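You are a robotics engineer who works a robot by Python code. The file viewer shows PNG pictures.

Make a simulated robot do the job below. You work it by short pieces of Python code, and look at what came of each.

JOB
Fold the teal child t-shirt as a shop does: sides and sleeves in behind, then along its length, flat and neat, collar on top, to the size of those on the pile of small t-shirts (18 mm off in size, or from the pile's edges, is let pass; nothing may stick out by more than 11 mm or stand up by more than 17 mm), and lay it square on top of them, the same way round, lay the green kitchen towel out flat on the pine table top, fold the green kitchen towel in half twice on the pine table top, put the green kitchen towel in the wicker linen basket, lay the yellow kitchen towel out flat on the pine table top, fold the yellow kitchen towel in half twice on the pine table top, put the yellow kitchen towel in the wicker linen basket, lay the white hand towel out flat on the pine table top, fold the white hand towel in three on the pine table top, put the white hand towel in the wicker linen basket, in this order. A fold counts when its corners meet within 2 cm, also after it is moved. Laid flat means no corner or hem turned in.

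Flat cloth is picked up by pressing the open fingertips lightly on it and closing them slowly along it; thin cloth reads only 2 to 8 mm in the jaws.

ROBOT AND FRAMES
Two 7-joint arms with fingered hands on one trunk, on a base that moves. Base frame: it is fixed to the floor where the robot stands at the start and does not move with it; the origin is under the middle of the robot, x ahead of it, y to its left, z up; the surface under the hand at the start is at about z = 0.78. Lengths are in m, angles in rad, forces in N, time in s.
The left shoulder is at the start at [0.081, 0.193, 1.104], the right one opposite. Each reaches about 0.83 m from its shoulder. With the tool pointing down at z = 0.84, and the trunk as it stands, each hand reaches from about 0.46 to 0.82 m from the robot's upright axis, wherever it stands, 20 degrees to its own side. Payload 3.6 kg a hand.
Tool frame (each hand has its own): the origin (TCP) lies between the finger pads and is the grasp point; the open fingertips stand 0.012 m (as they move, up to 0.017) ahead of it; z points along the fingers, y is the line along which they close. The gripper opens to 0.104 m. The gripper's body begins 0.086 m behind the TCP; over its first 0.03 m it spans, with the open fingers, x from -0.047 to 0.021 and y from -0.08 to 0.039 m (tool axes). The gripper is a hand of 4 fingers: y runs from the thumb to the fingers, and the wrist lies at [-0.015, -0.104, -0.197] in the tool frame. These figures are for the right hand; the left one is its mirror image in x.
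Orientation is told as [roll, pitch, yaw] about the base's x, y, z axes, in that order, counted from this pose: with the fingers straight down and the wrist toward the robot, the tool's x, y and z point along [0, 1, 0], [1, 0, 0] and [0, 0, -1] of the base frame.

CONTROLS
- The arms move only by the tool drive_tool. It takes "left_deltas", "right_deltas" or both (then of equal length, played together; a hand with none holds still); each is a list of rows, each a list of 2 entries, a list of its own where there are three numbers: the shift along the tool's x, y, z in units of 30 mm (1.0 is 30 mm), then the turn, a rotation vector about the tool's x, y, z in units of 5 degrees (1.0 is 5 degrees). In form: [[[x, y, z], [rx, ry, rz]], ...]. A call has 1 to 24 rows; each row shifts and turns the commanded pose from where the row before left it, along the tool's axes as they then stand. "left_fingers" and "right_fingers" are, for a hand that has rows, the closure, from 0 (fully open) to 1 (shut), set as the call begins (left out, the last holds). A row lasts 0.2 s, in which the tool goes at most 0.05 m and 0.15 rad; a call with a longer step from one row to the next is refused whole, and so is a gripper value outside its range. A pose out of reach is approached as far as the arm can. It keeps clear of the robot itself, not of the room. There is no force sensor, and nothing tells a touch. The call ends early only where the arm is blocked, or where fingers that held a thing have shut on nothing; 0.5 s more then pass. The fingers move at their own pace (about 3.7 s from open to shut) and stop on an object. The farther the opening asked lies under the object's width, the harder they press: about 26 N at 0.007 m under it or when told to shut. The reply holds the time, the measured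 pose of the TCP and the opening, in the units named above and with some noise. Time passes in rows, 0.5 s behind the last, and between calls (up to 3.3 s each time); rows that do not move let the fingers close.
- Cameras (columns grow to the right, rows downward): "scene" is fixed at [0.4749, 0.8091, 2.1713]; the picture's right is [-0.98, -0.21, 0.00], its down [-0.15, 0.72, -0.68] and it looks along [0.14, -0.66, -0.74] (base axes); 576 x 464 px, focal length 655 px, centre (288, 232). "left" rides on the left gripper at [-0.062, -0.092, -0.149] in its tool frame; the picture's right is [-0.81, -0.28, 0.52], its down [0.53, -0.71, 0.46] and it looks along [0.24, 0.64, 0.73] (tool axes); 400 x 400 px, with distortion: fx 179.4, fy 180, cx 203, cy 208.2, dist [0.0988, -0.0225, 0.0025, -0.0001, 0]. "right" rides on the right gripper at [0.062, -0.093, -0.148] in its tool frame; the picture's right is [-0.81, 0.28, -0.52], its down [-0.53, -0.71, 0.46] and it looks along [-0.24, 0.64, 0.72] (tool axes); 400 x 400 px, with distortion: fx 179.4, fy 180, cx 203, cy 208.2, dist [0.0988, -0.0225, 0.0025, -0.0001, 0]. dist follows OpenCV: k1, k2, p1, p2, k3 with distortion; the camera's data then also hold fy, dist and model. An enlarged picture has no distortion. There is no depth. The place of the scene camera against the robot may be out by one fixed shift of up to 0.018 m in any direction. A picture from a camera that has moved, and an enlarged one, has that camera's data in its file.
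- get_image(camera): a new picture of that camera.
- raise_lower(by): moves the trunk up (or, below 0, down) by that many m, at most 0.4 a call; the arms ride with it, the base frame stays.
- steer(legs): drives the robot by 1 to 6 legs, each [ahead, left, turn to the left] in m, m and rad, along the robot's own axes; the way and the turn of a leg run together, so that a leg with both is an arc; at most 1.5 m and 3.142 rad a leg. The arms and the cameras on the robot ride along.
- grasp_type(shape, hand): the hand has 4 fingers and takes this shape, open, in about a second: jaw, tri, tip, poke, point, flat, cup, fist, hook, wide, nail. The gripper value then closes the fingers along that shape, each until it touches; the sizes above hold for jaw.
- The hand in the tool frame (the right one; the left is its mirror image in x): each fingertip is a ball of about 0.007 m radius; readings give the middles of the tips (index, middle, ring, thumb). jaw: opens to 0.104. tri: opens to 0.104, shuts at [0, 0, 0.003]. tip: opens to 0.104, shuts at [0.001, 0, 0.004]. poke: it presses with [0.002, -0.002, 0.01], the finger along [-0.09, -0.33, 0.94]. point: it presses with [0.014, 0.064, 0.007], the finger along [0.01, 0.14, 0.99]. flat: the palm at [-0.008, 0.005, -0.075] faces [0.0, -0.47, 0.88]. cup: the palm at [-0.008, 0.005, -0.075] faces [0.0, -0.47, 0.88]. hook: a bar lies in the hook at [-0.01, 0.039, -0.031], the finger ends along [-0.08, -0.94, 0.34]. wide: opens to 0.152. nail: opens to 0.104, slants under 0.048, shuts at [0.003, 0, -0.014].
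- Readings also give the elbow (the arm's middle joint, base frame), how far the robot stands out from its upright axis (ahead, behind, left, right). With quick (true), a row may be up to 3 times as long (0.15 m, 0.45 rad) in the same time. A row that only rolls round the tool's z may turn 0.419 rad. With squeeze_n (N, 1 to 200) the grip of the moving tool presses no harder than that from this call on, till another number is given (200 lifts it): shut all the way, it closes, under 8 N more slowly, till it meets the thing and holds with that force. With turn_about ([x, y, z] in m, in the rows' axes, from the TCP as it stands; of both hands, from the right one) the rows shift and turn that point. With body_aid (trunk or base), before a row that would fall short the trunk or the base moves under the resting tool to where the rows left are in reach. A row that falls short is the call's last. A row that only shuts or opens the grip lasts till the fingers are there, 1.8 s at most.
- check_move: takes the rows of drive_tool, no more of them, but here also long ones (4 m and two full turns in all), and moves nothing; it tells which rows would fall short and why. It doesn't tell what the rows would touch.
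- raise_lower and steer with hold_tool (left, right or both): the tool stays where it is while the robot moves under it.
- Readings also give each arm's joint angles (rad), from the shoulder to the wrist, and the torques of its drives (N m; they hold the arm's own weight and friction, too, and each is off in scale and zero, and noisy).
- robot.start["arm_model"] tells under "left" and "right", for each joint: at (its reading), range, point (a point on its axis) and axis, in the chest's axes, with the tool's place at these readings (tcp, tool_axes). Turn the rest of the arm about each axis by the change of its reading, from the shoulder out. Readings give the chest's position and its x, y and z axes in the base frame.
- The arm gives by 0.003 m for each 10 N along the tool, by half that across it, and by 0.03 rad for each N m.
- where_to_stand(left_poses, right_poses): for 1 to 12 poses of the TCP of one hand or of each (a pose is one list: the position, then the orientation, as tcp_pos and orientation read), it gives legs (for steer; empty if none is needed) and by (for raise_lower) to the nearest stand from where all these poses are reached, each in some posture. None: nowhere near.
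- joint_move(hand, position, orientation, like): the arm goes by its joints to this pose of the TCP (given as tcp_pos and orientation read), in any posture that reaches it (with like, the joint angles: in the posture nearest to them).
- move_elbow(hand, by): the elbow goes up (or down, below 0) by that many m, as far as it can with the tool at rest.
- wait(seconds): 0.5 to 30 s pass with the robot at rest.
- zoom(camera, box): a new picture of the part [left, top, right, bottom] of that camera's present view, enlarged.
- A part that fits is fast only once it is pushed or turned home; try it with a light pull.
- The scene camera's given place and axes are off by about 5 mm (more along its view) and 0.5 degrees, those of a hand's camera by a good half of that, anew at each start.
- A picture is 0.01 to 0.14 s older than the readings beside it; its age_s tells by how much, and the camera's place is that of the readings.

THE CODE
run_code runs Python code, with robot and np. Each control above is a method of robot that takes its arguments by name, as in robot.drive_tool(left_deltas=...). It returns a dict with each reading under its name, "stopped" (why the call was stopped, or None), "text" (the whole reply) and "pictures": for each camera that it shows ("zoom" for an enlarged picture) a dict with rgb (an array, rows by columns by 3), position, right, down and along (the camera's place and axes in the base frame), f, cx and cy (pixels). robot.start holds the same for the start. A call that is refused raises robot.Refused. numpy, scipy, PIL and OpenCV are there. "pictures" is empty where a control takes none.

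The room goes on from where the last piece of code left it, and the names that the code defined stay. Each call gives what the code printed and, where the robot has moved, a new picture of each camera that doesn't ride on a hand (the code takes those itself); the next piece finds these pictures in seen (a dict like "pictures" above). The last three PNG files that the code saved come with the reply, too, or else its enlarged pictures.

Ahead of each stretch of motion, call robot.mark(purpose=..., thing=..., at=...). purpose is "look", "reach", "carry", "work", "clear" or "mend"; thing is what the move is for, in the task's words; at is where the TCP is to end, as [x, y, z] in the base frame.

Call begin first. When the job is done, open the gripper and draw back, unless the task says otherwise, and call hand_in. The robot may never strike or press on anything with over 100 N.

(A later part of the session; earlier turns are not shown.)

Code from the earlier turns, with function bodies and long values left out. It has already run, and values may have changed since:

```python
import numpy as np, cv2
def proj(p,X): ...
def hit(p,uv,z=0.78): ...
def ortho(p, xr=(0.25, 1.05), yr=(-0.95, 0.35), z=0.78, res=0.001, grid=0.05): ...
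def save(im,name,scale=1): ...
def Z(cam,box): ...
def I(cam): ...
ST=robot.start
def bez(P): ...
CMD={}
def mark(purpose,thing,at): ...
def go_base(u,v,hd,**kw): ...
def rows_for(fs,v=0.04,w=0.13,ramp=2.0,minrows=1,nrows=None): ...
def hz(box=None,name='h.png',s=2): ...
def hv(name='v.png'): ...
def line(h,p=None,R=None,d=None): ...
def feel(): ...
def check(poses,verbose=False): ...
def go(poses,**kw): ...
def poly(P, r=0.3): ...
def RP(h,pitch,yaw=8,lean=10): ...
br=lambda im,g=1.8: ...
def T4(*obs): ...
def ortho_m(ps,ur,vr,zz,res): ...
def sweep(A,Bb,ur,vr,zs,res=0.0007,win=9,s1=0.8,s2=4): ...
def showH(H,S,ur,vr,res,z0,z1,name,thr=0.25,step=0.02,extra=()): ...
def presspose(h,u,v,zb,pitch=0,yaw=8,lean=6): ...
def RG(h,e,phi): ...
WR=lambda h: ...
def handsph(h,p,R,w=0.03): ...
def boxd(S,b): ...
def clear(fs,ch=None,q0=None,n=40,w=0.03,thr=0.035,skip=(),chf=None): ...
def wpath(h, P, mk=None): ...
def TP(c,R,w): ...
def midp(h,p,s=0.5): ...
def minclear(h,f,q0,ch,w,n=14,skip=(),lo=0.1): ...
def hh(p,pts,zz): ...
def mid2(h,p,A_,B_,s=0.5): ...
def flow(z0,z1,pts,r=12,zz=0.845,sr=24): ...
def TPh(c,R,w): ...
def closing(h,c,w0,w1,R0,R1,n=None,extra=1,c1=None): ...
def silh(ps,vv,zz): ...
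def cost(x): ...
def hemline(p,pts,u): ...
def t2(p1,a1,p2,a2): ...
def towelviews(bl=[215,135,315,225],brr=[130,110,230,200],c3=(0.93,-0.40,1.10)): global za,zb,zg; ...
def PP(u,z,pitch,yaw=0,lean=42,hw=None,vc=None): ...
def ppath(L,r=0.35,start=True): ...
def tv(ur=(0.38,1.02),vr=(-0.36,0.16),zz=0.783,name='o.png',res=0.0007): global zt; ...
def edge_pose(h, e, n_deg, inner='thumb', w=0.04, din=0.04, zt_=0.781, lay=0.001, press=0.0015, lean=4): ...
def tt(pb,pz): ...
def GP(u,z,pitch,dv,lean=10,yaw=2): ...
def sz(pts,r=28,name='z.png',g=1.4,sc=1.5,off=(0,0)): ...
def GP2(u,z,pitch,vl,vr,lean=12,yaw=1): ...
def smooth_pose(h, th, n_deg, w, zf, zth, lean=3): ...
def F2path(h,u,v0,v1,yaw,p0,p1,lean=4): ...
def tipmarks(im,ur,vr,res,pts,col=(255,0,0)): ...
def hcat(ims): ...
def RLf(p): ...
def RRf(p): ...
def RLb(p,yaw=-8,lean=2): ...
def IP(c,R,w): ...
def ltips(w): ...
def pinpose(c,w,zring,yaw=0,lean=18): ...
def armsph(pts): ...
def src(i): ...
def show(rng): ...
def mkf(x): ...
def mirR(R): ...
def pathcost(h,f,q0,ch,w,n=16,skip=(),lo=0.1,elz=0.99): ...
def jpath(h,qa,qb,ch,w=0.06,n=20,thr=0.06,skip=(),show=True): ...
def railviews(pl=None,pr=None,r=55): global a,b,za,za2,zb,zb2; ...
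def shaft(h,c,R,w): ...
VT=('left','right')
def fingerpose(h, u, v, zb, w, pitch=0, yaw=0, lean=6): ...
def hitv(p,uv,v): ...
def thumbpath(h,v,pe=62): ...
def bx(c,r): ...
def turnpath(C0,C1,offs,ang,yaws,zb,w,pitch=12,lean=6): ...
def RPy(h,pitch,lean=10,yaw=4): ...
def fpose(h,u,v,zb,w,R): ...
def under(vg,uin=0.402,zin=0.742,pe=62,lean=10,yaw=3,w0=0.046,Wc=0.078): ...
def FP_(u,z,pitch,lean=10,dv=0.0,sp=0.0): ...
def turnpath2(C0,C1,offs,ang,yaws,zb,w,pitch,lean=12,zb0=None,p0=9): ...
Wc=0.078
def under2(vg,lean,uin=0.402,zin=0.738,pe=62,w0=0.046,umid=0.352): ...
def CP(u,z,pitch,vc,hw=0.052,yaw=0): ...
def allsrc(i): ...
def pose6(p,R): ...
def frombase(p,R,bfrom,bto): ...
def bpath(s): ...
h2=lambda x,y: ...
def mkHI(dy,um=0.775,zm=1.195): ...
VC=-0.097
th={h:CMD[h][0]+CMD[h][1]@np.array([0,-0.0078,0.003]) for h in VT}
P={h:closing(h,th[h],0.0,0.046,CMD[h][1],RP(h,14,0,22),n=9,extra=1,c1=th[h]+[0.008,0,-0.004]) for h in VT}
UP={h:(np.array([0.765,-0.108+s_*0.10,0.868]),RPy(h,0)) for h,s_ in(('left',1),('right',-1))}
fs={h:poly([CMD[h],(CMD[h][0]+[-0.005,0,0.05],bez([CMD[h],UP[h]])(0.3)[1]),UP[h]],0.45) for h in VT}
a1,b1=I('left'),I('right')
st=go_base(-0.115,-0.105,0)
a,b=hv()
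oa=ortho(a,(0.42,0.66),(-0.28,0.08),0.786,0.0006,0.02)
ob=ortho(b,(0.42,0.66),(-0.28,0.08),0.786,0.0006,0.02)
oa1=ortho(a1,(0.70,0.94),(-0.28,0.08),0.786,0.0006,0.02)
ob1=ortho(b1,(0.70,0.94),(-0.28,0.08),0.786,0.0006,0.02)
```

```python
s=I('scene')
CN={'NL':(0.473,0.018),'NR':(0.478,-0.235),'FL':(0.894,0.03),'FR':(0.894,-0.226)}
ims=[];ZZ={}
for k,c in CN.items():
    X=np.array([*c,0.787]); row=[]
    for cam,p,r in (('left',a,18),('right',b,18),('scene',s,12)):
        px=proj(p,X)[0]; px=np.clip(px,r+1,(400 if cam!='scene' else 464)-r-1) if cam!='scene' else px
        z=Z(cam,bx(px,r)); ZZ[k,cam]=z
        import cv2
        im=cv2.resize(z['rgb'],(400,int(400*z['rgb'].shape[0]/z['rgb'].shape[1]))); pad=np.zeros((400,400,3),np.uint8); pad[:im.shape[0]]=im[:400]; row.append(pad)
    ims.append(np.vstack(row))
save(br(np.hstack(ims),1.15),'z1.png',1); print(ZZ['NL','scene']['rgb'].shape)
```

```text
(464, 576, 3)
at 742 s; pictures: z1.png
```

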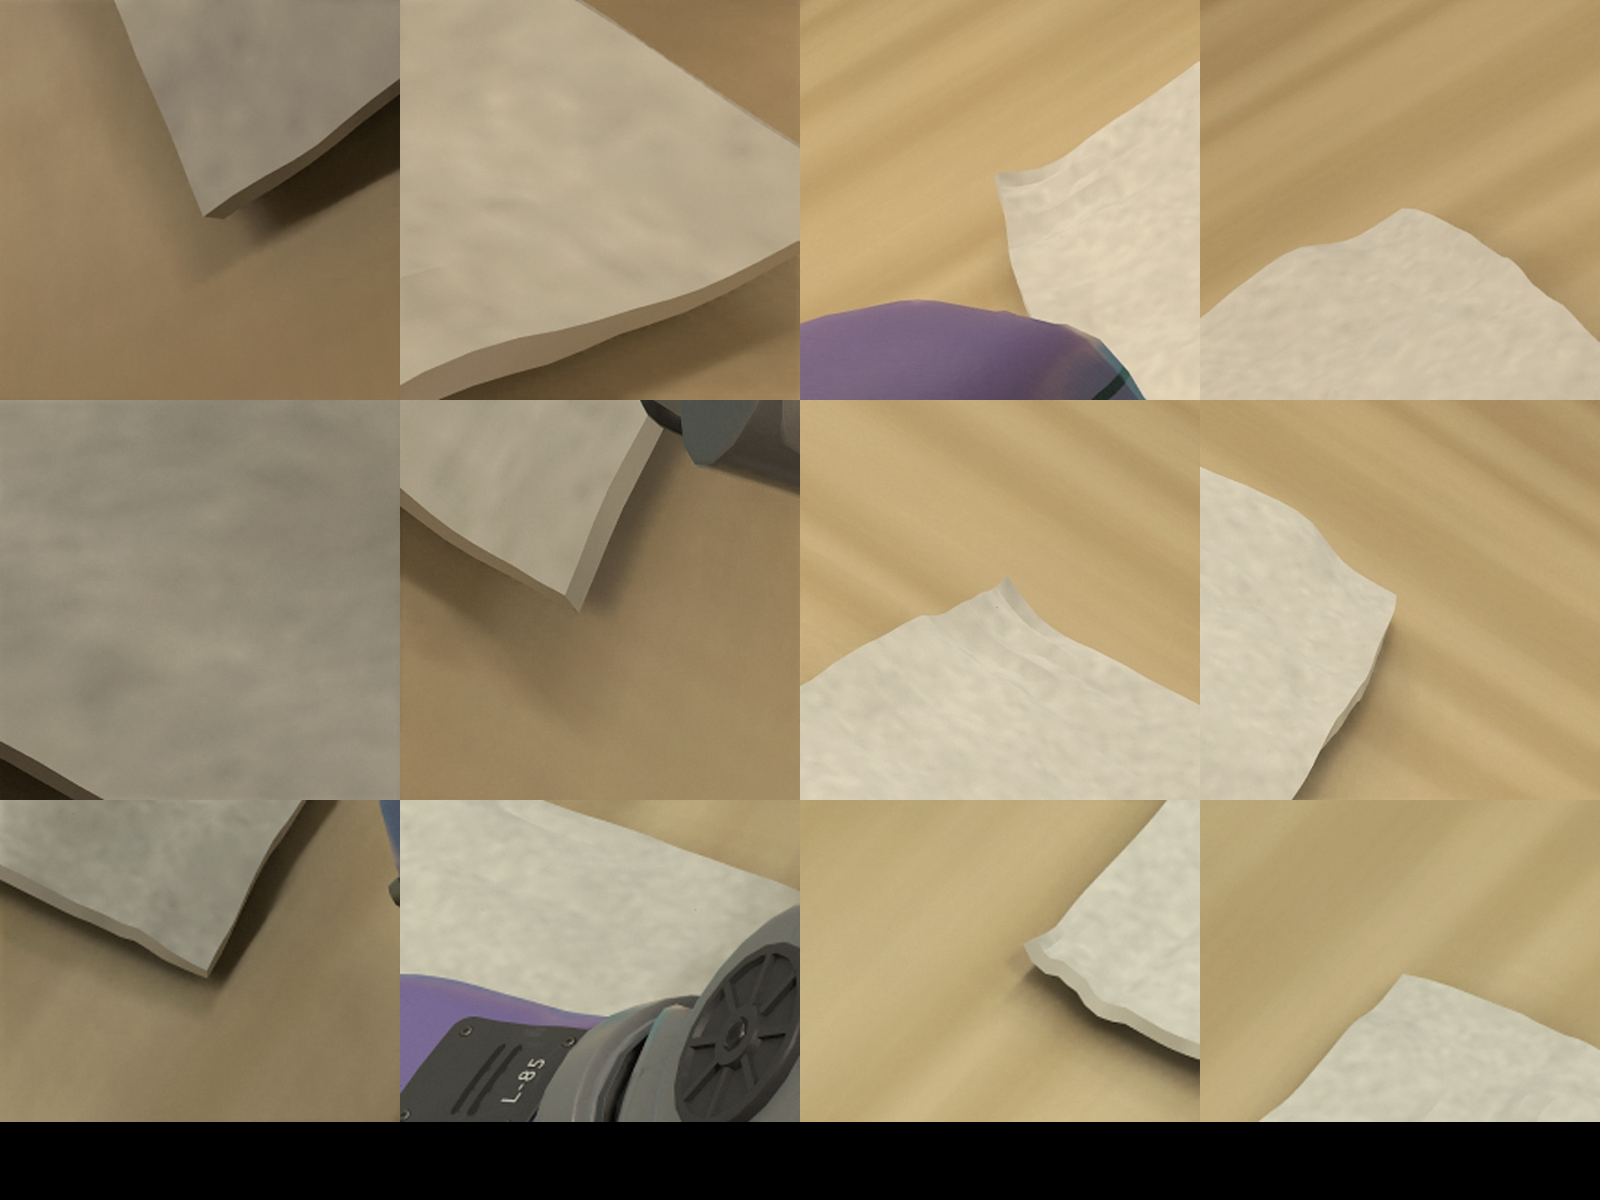

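```python
k_=576/400
print('NL',T4((ZZ['NL','left'],(203,215)),(ZZ['NL','scene'],(205*k_,171*k_))))
print('FL',T4((ZZ['FL','left'],(197,173)),(ZZ['FL','right'],(207,177)),(ZZ['FL','scene'],(224*k_,145*k_))))
print('FR',T4((ZZ['FR','left'],(203,209)),(ZZ['FR','right'],(196,196)),(ZZ['FR','scene'],(203*k_,174*k_))))
print('NR',hit(ZZ['NR','right'],(166,195),0.788))
```

```text
NL (array([0.4728, 0.019 , 0.7866]), [[1.0, 2.6], [-1.4, -1.0]])
FL (array([0.8908, 0.028 , 0.7951]), [[-2.4, 4.5], [1.9, 1.2], [0.9, -5.0]])
FR (array([ 0.8944, -0.2238,  0.7862]), [[-1.1, -1.0], [0.6, 1.0], [0.1, 1.2]])
NR [[ 0.47706958 -0.2299718   0.788     ]]
at 742 s; pictures: none, as the robot has not moved
```

```python
w=0.046
vg={'left':-0.009,'right':-0.203}; uh={'left':0.474,'right':0.478}
PR={h:fpose(h,uh[h]+0.046,vg[h],0.7803,w,RPy(h,-4)) for h in VT}
DR={h:fpose(h,0.428,vg[h]+0.002,0.7803,w,RPy(h,-4)) for h in VT}
fs={h:poly([CMD[h],(PR[h][0]+[0,0,0.03],PR[h][1]),PR[h]],0.5) for h in VT}
q=clear(fs,w=w,skip=('table',)); q=clear({h:bez([PR[h],DR[h]]) for h in VT},q0=q,w=w,skip=('table',))
mark('reach','white hand towel',(0.49,-0.106,0.795))
st=go(rows_for(fs,v=0.02),quiet=True); feel()
mark('work','white hand towel',(0.398,-0.104,0.795))
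st=go(rows_for({h:line(h,*DR[h]) for h in VT},v=0.015)); feel()
a,b=hz([130,180,310,360]); zt=tv(ur=(0.34,0.88),vr=(-0.30,0.12),zz=0.786)
```

```text
left err 0.0 margin 0.6 (1.0, 3) q [ 2.15  0.66 -1.96  1.64  1.04 -0.76  1.28] el [0.23 0.26 1.1 ] | 
right err 0.0 margin 0.6 (1.0, 3) q [ 2.15  0.65 -1.96  1.63  1.05 -0.76  1.27] el [ 0.23 -0.47  1.1 ] | 
  arms apart 0.086@0.68 #12 #12
left err 0.0 margin 0.47 (1.0, 4) q [ 2.14  0.83 -1.97  2.04  0.79 -0.92  1.54] el [0.2 0.3 1.1] | 
right err 0.0 margin 0.47 (1.0, 4) q [ 2.14  0.81 -1.97  2.04  0.79 -0.93  1.56] el [ 0.2  -0.51  1.1 ] | 
  arms apart 0.086@1.00 #12 #12
l tips [[-6.2, 30.4, 3.6], [11.4, 29.2, 4.4], [26.2, 29.4, -0.5], [-0.2, -30.7, 2.7]] tq [13.84, 0.37, 4.89, 0.38, 0.08, 0.15, 0.1] tipz [0.7864 0.7825 0.7847 0.7898]
r tips [[6.1, 30.5, 3.8], [-10.7, 30.3, 3.4], [-28.0, 31.6, 0.6], [0.8, -30.9, 3.1]] tq [11.63, -0.89, 4.64, 1.35, -0.08, 0.3, 0.14] tipz [0.7858 0.7832 0.7828 0.7895]
l [ 0.3994 -0.0044  0.7977] d [ 1.1 -0.2  2.1] ang 0.5 w 0.0464 q [ 2.15  0.83 -1.97  2.05  0.79 -0.92  1.54] el [0.2 0.3 1.1]
r [ 0.3998 -0.2033  0.7977] d [1.6 0.5 2.1] ang 0.6 w 0.046 q [ 2.14  0.82 -1.96  2.05  0.78 -0.94  1.56] el [ 0.2  -0.51  1.1 ]
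base [-0.113 -0.104] 0.3 chest [-0.049 -0.107  1.116] t 745.8
l tips [[-6.2, 30.4, 3.6], [10.8, 29.3, 4.5], [26.2, 29.4, -0.5], [-0.2, -30.7, 2.7]] tq [11.51, -0.07, 4.31, 1.1, 0.41, 0.14, 0.02] tipz [0.7864 0.7826 0.7848 0.79  ]
r tips [[6.1, 30.5, 3.8], [-8.9, 30.4, 4.2], [-27.2, 30.1, -1.5], [0.8, -30.9, 3.1]] tq [9.07, -0.55, 3.66, 1.75, 0.26, 0.06, 0.04] tipz [0.7862 0.7832 0.7856 0.7896]
at 746 s; pictures: scene, h.png, o.png
```

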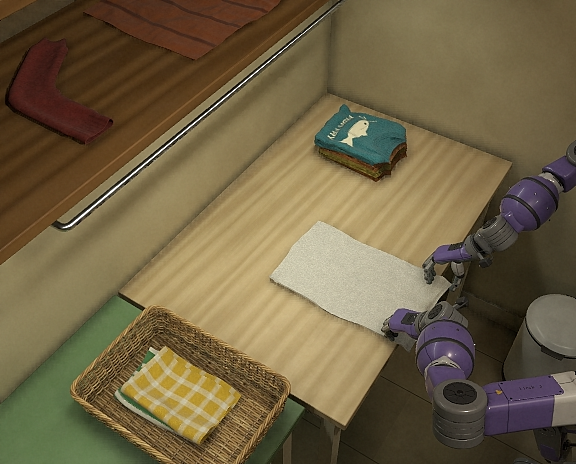

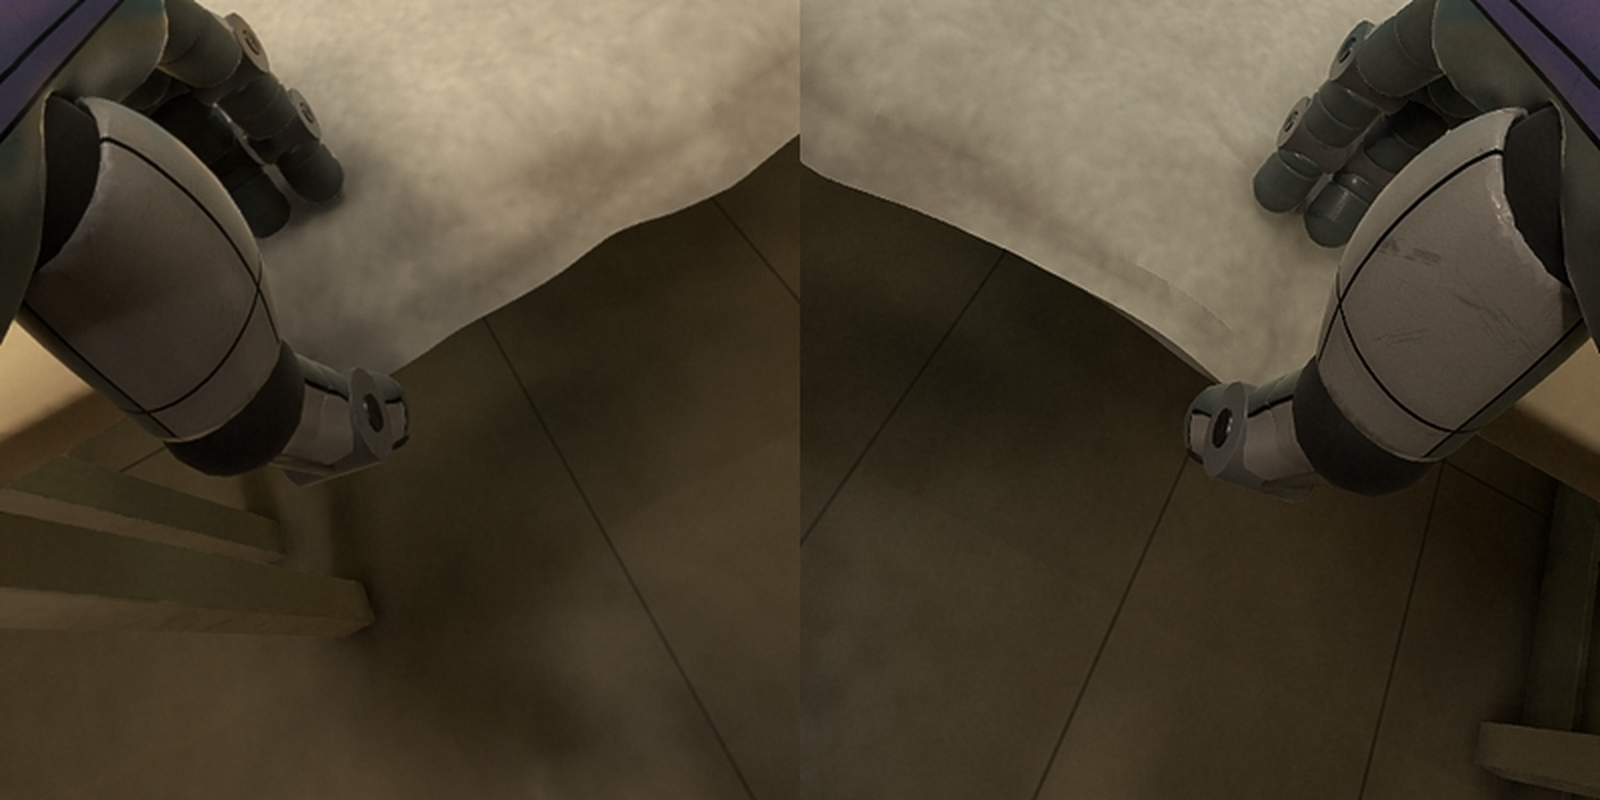

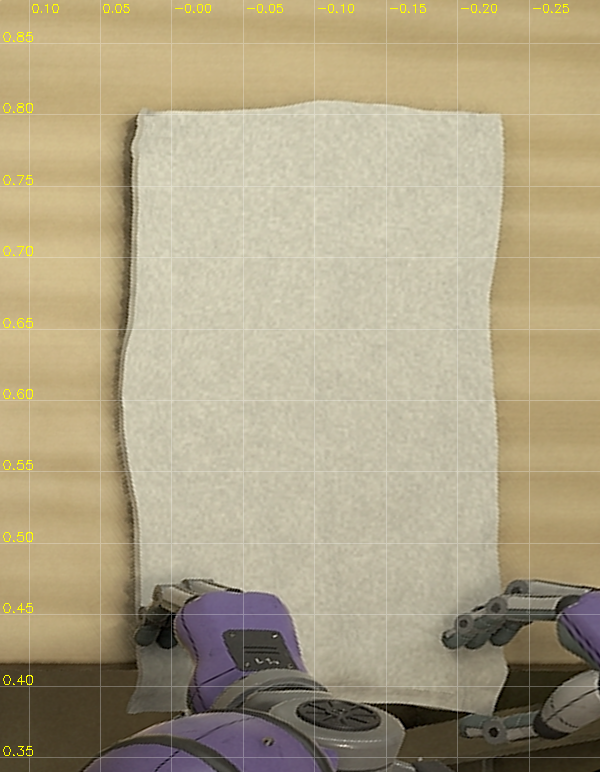

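```python
vg={'left':-0.005,'right':-0.202}
ft=under(vg,lean=8,yaw=0,zin=0.740)
q=clear(ft,w=Wc,thr=0.03)
P=rows_for(ft,v=0.02,w=0.125); print(len(P['left']))
mark('reach','white hand towel',(0.405,-0.104,0.788))
st=go(P,lw=Wc,rw=Wc)
a,b=hz([120,160,280,320])
```

```text
left err 0.0 margin 0.24 (0.38, 4) q [ 1.61  0.68 -2.12  1.87 -0.99 -1.57  2.25] el [0.18 0.26 0.96] | table -0.001@0.00#1
right err 0.0 margin 0.24 (0.38, 4) q [ 1.61  0.66 -2.12  1.87 -0.98 -1.59  2.24] el [ 0.19 -0.47  0.96] | table -0.001@0.00#1
  arms apart 0.060@0.82 #12 #12
12
l [ 0.4226 -0.0047  0.7821] d [ 1.2 -0.1 -0.6] ang 0.2 w 0.0776 q [ 1.6   0.68 -2.11  1.86 -0.99 -1.57  2.25] el [0.18 0.26 0.96]
r [ 0.4214 -0.2019  0.7827] d [ 0.1  0.5 -0. ] ang 0.2 w 0.0772 q [ 1.61  0.66 -2.12  1.87 -0.98 -1.59  2.24] el [ 0.19 -0.47  0.96]
base [-0.113 -0.104] 0.3 chest [-0.049 -0.107  1.118] t 749.5
at 749 s; pictures: scene, h.png
```

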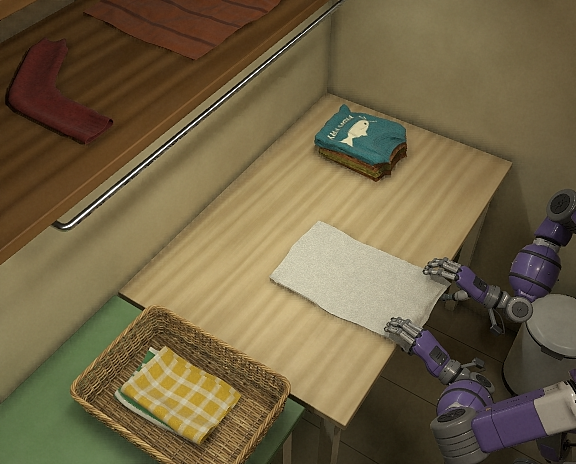

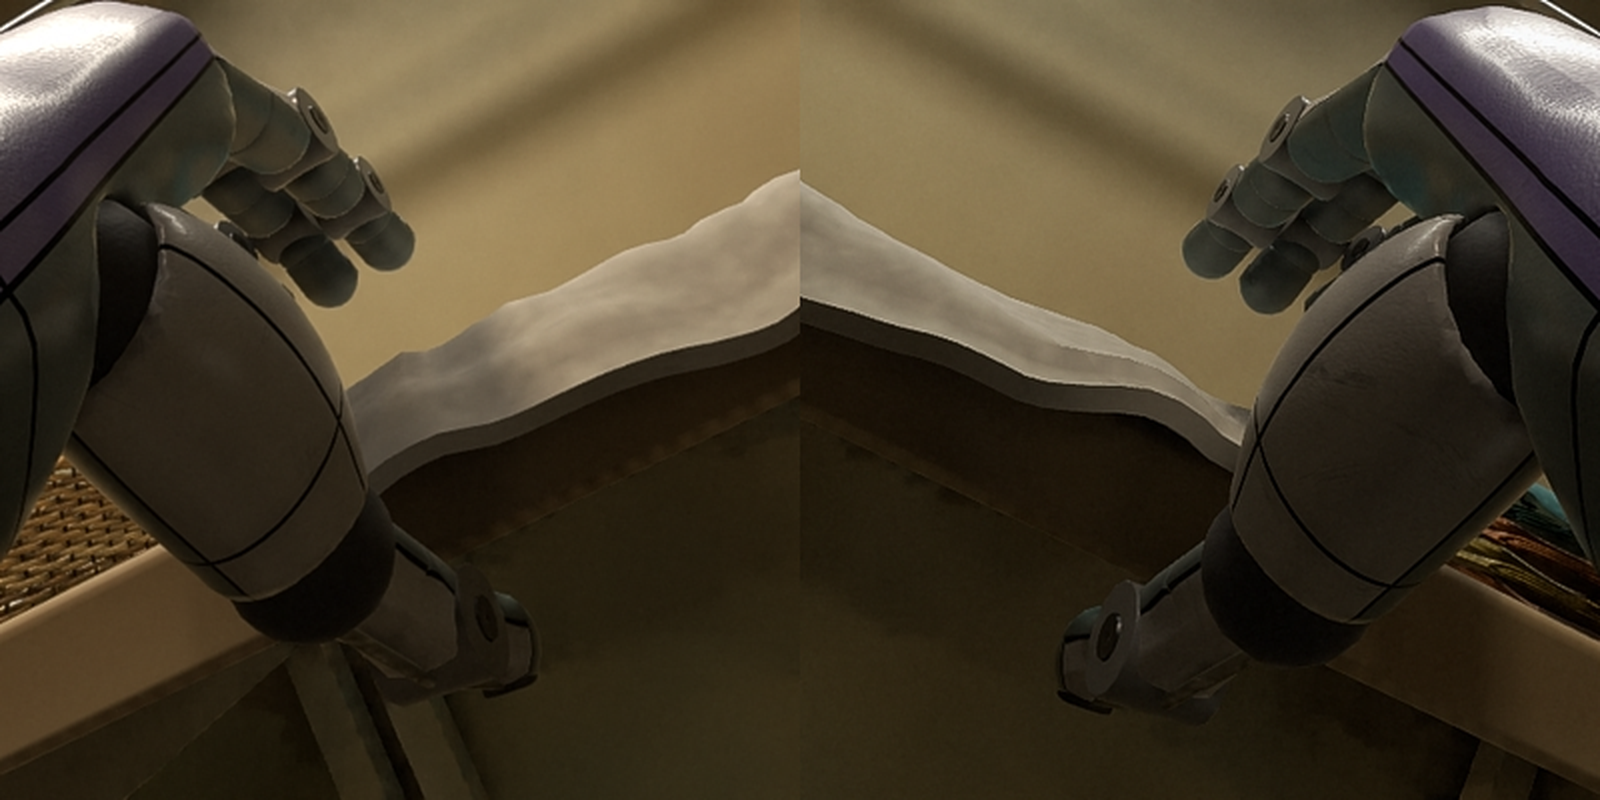

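```python
Rc={h:CMD[h][1] for h in VT}
P={h:closing(h,(0.402,vg[h],0.740),Wc,0.022,Rc[h],Rc[h],extra=0,c1=(0.399,vg[h],0.773))+closing(h,(0.399,vg[h],0.773),0.022,0.0,Rc[h],Rc[h],n=4,extra=2,c1=(0.400,vg[h],0.782)) for h in VT}
print(len(P['left']))
st=go(P,lw=0.0,rw=0.0,quiet=True); feel()
a,b=hz([120,160,280,320])
zf=sz([(0.39,0.015,0.79),(0.39,-0.22,0.79)],r=22,g=1.2,sc=1.3,name='z0.png')
for pt in (-14,-10,-6):
    fs=ppath([FP_(0.45,0.832,30,9),FP_(0.49,0.872,8,10,0.001),FP_(0.525,0.893,-4,10,0.002),FP_(0.555,0.876,-8,10,0.002),FP_(0.619,0.806,pt,10,0.003)],0.45)
    q=clear(fs,w=0,thr=0.03,skip=('table',))
```

```text
16
l tips [[-5.7, 2.6, 4.2], [7.7, 2.4, 4.5], [27.0, 0.8, -0.1], [-0.2, -11.6, 3.8]] tq [10.84, 1.85, 3.78, 2.94, -0.52, -0.43, 0.11] tipz [0.7836 0.7824 0.782  0.7709]
r tips [[5.8, 4.2, 5.4], [-10.8, 2.8, 3.9], [-26.2, -0.4, -0.1], [-0.1, -9.6, 4.1]] tq [8.79, 2.13, 3.39, 4.2, -0.64, -0.49, 0.09] tipz [0.7845 0.783  0.781  0.7726]
left err 0.002 margin -0.11 (1.0, 4) q [ 2.    0.03 -1.72  0.19  1.78 -0.98  0.21] el [0.28 0.07 1.06] | 
right err 0.002 margin -0.11 (1.0, 4) q [ 1.99  0.01 -1.67  0.19  1.71 -0.98  0.24] el [ 0.28 -0.27  1.06] | 
  arms apart 0.060@0.00 #12 #12
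left err 0.0 margin 0.29 (1.0, 4) q [ 2.03  0.21 -1.79  0.59  1.67 -0.86  0.47] el [0.28 0.12 1.07] | 
right err 0.0 margin 0.29 (1.0, 4) q [ 2.02  0.19 -1.74  0.59  1.6  -0.88  0.5 ] el [ 0.28 -0.33  1.07] | 
  arms apart 0.060@0.00 #12 #12
left err 0.0 margin 0.36 (0.15, 4) q [ 2.06  0.29 -1.84  0.77  1.57 -0.77  0.62] el [0.27 0.15 1.08] | 
right err 0.0 margin 0.36 (0.15, 4) q [ 2.04  0.27 -1.78  0.77  1.5  -0.79  0.65] el [ 0.27 -0.36  1.07] | 
  arms apart 0.060@0.00 #12 #12
at 753 s; pictures: scene, h.png, z0.png
```

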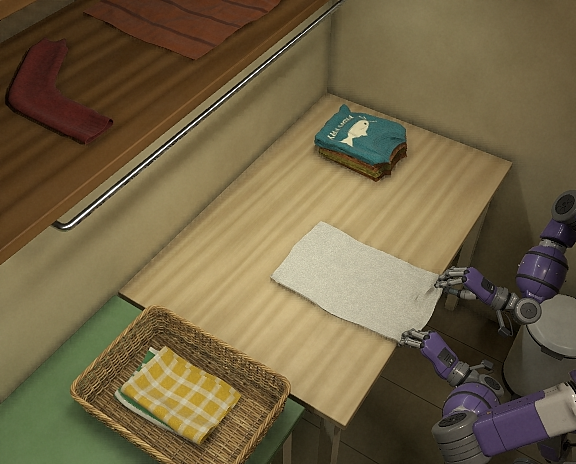

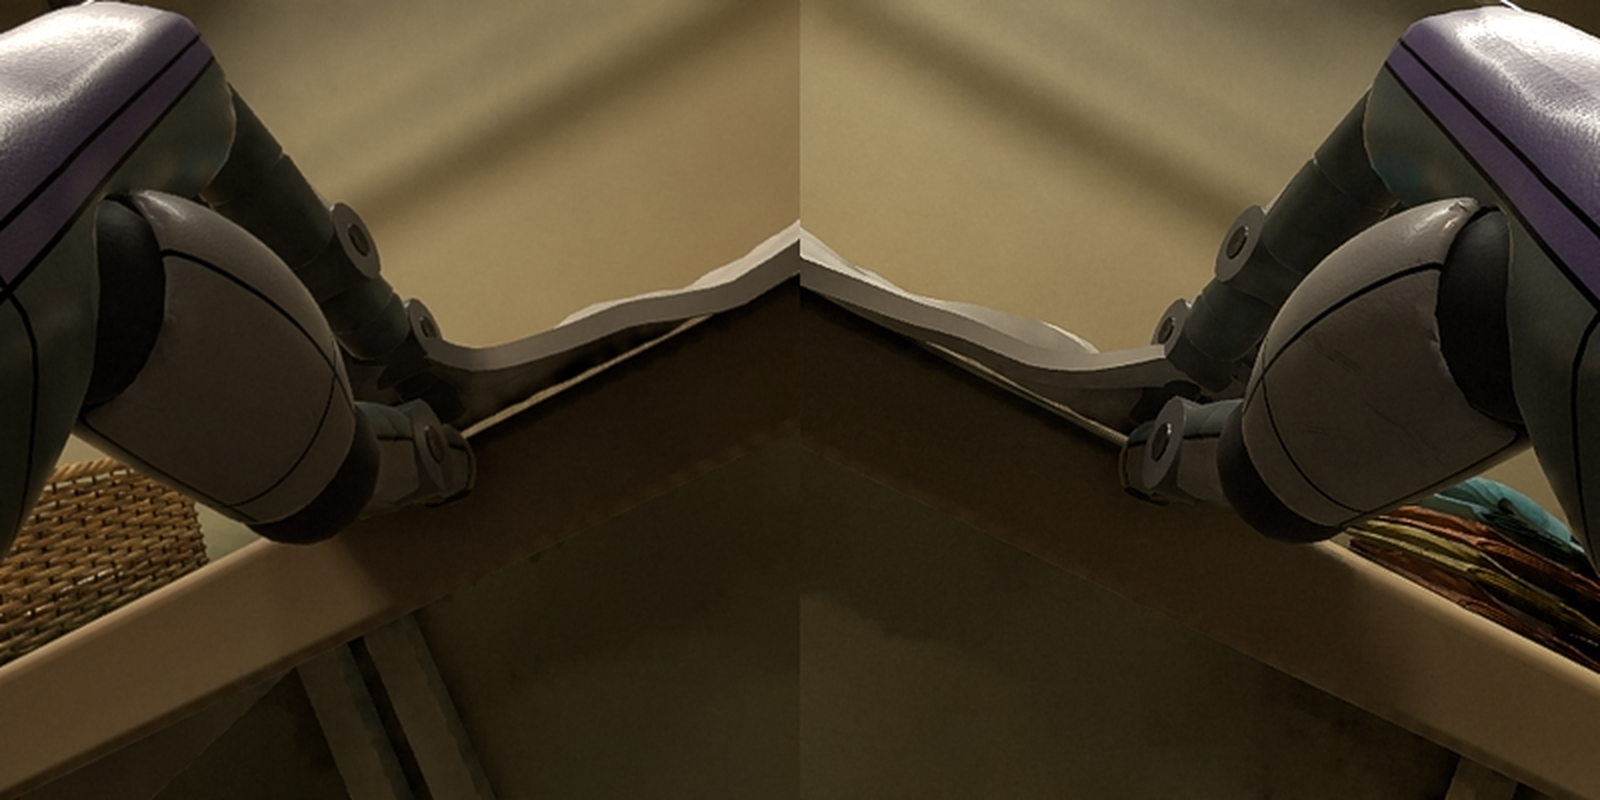

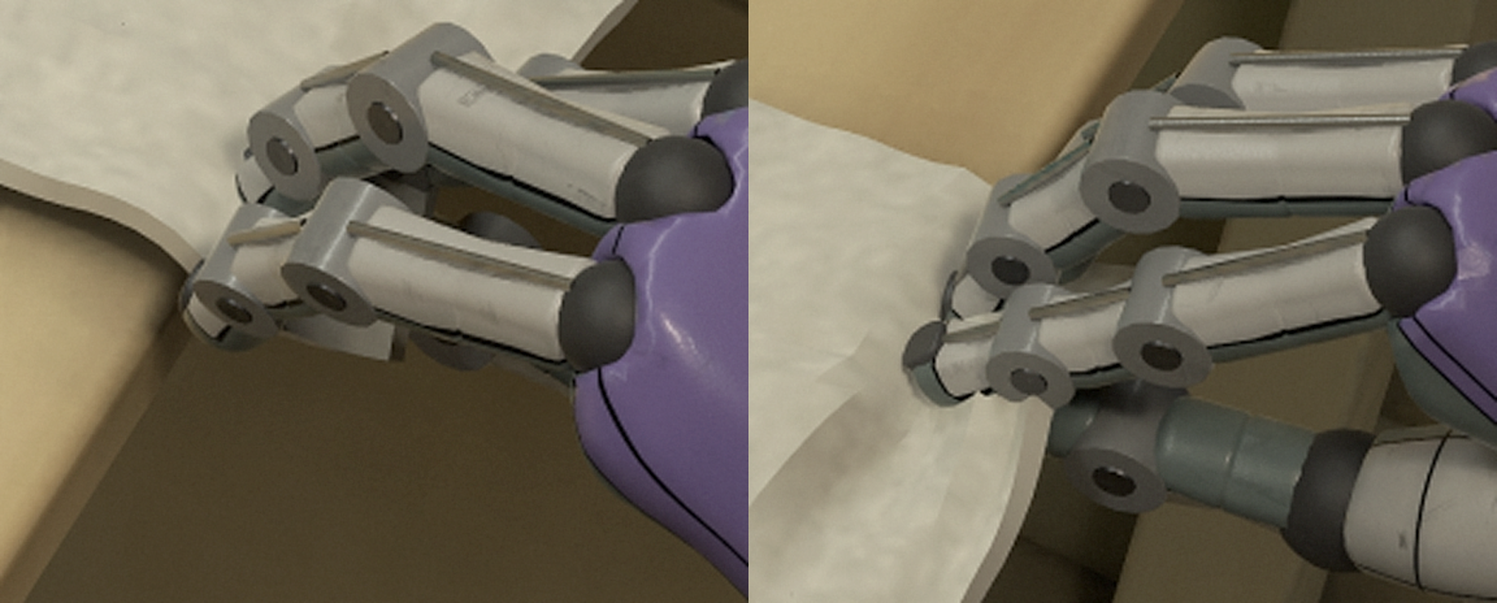

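```python
fs=ppath([FP_(0.45,0.832,30,9),FP_(0.49,0.872,8,10,0.001),FP_(0.525,0.893,-2,10,0.002),FP_(0.556,0.877,-6,10,0.002),FP_(0.606,0.822,-7,10,0.002,0.0005),FP_(0.622,0.805,-7,10,0.002,0.0005)],0.45)
q=clear(fs,w=0,thr=0.03,skip=('table',))
P=rows_for(fs,v=0.02,w=0.125); print(len(P['left']),check(P))
mark('work','white hand towel',(0.622,-0.102,0.805))
st=go(P); feel()
a,b=hv(); zt=tv(ur=(0.46,0.86),vr=(-0.30,0.12),zz=0.788)
oa=ortho(a,(0.50,0.72),(-0.28,0.08),0.79,0.0005,0.02); ob=ortho(b,(0.50,0.72),(-0.28,0.08),0.79,0.0005,0.02); save(br(np.vstack([oa,ob]),1.1),'h2.png',1.3)
```

```text
left err 0.0 margin 0.36 (0.12, 4) q [ 2.04  0.25 -1.82  0.69  1.61 -0.79  0.56] el [0.27 0.14 1.07] | 
right err 0.0 margin 0.36 (0.12, 4) q [ 2.02  0.24 -1.76  0.69  1.54 -0.81  0.58] el [ 0.28 -0.35  1.07] | 
  arms apart 0.060@0.00 #12 #12
18 True
l [ 0.6225 -0.0031  0.8046] d [ 0.5 -0.6 -0.4] ang 0.3 w 0.0 q [ 2.04  0.25 -1.81  0.68  1.61 -0.8   0.55] el [0.27 0.14 1.07]
r [ 0.6225 -0.1994  0.8043] d [ 0.5  1.1 -0.7] ang 0.3 w 0.0 q [ 2.02  0.24 -1.74  0.69  1.52 -0.82  0.58] el [ 0.28 -0.35  1.07]
base [-0.113 -0.104] 0.3 chest [-0.049 -0.107  1.117] t 757.3
l tips [[-6.3, 2.3, 4.1], [12.1, 1.9, 5.3], [27.0, 0.8, -0.1], [2.1, -12.1, 4.8]] tq [20.65, 0.63, 3.44, -0.56, 0.09, 0.66, 0.11] tipz [0.7944 0.7901 0.793  0.794 ]
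r tips [[6.5, 5.6, 5.2], [-9.7, 4.1, 3.9], [-26.2, -0.4, -0.1], [1.0, -6.4, 3.7]] tq [17.1, 0.47, 3.37, 0.41, -0.12, 0.65, 0.14] tipz [0.7927 0.7913 0.7928 0.7946]
at 757 s; pictures: scene, v.png, o.png, h2.png
```

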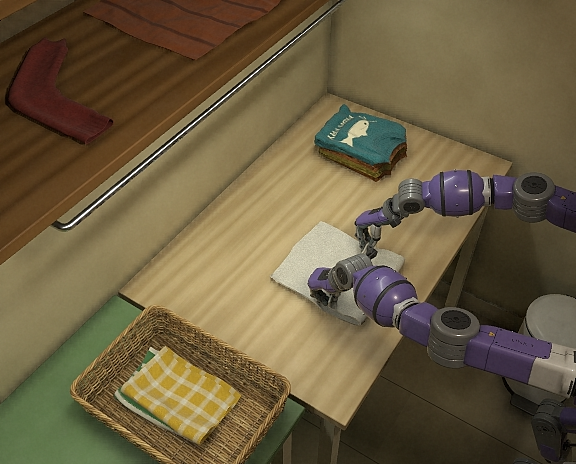

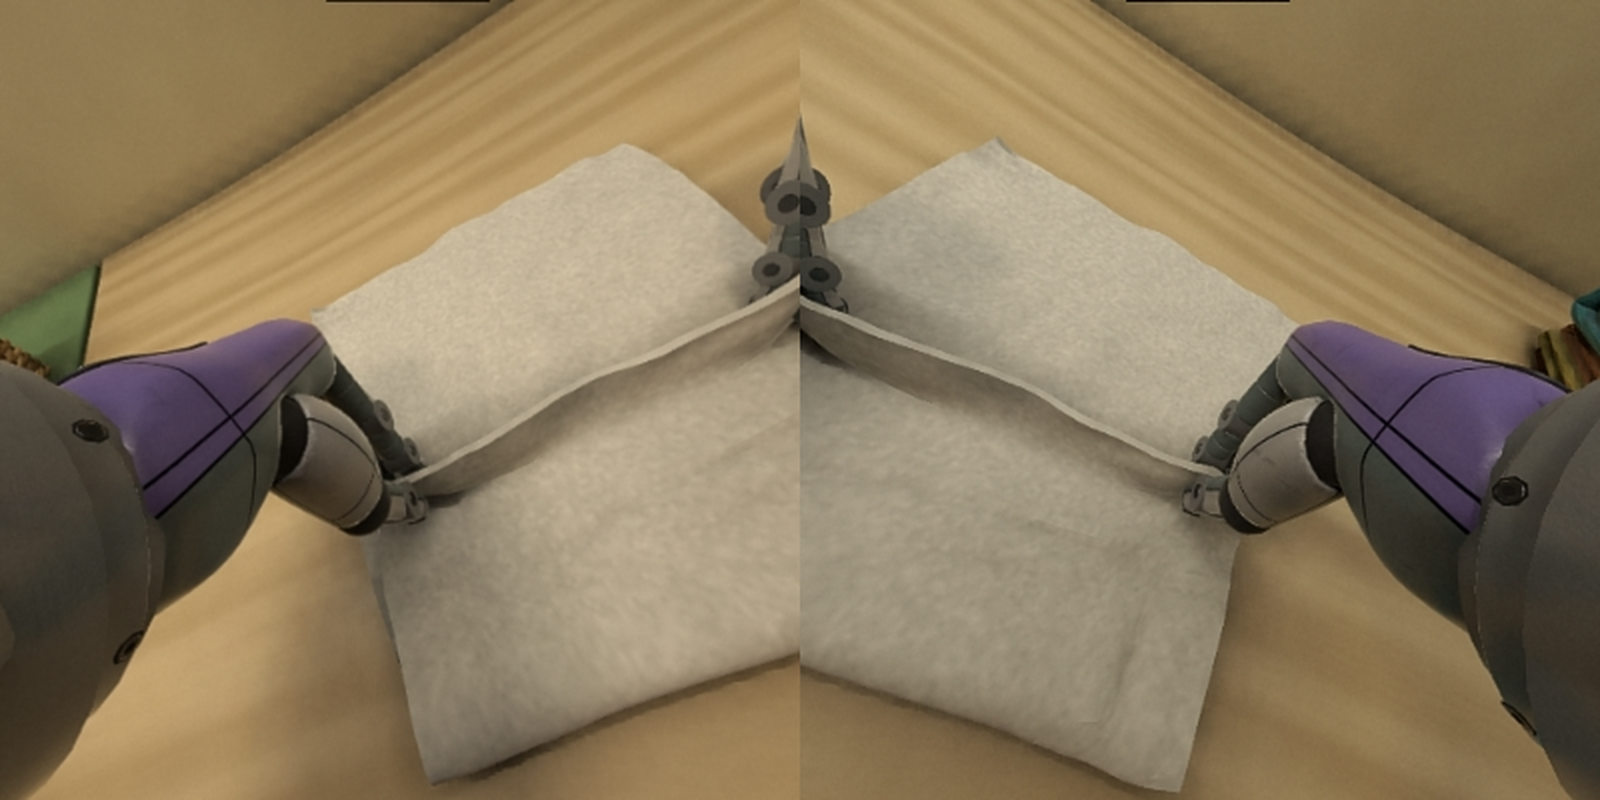

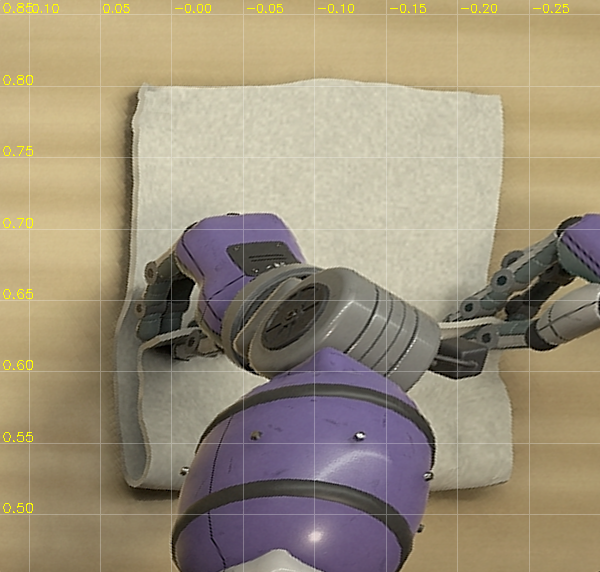

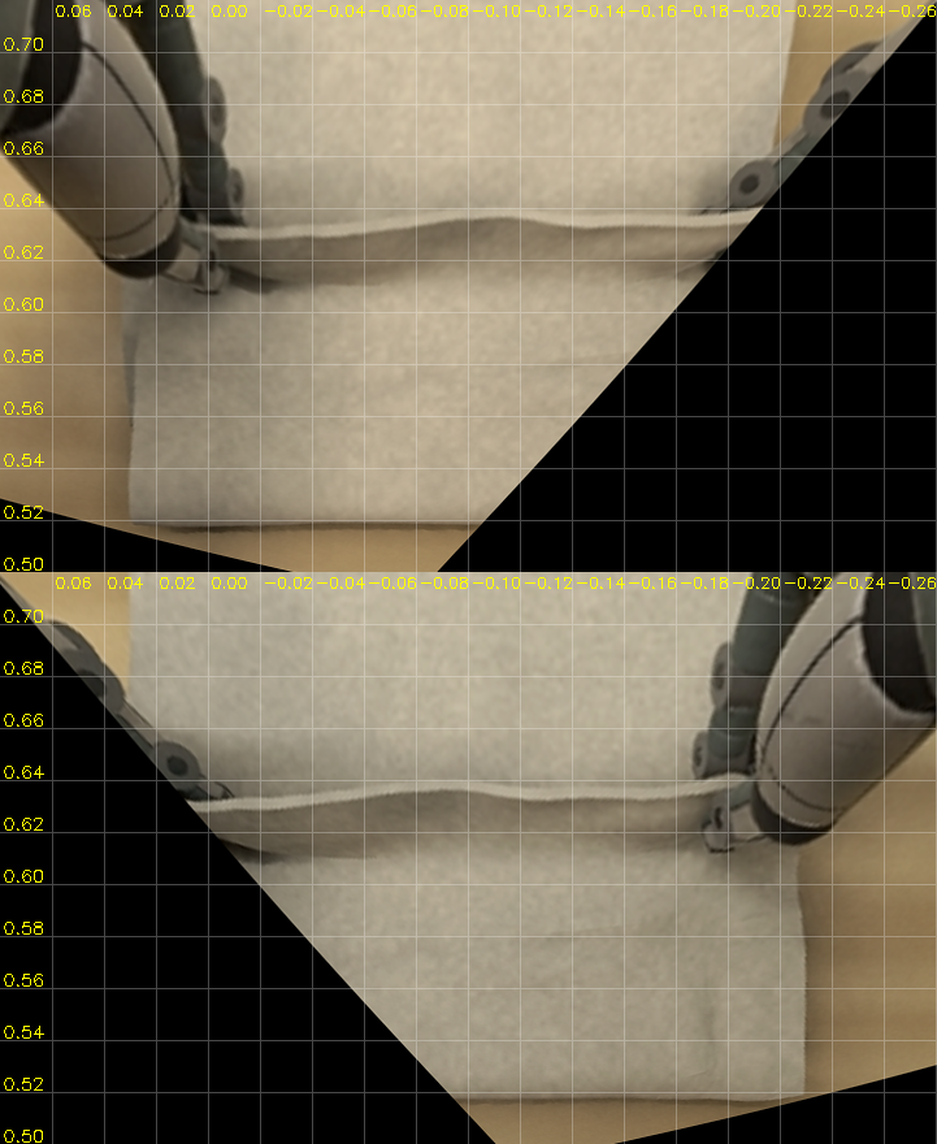

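```python
th={h:CMD[h][0]+CMD[h][1]@np.array([0,-0.0078,0.003]) for h in VT}; print(th)
mark('clear','white hand towel',(0.647,-0.102,0.815))
dd={'left':[0.005,0,0.003],'right':[0.002,0,0.003]}
P={h:closing(h,th[h],0.0,0.046,CMD[h][1],RP(h,14,0,10),n=8,extra=1,c1=th[h]+dd[h]) for h in VT}
st=go(P,lw=0.046,rw=0.046); feel()
a,b=hv(); zt=tv(ur=(0.46,0.86),vr=(-0.30,0.12),zz=0.788)
oa=ortho(a,(0.58,0.82),(-0.28,0.08),0.79,0.0005,0.02); ob=ortho(b,(0.58,0.82),(-0.28,0.08),0.79,0.0005,0.02); save(br(np.vstack([oa,ob]),1.1),'h2.png',1.3)
```

```text
{'left': array([ 0.61389809, -0.00302094,  0.80301818]), 'right': array([ 0.61389809, -0.19997906,  0.80301818])}
l [ 0.6489 -0.0034  0.8163] d [ 0.8 -0.9 -0. ] ang 0.3 w 0.0449 q [ 2.08  0.38 -1.98  1.03  0.92 -0.46  1.28] el [0.27 0.18 1.08]
r [ 0.646  -0.1996  0.8158] d [ 1.   0.9 -0.5] ang 0.3 w 0.046 q [ 2.05  0.38 -1.91  1.05  0.87 -0.52  1.27] el [ 0.27 -0.39  1.07]
base [-0.113 -0.104] 0.3 chest [-0.049 -0.107  1.118] t 759.4
l tips [[-6.1, 30.6, 4.1], [11.2, 30.2, 3.8], [27.6, 31.5, 0.2], [-0.3, -30.6, 3.1]] tq [18.94, 0.27, 5.12, -1.46, 0.04, 0.44, 0.03] tipz [0.8139 0.8112 0.8122 0.7989]
r tips [[6.4, 29.5, 4.0], [-10.9, 30.6, 4.0], [-27.9, 30.3, 0.5], [0.3, -30.5, 3.5]] tq [16.26, -0.5, 4.47, -0.7, -0.24, 0.44, 0.08] tipz [0.8131 0.8106 0.8111 0.7982]
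at 759 s; pictures: scene, v.png, o.png, h2.png
```

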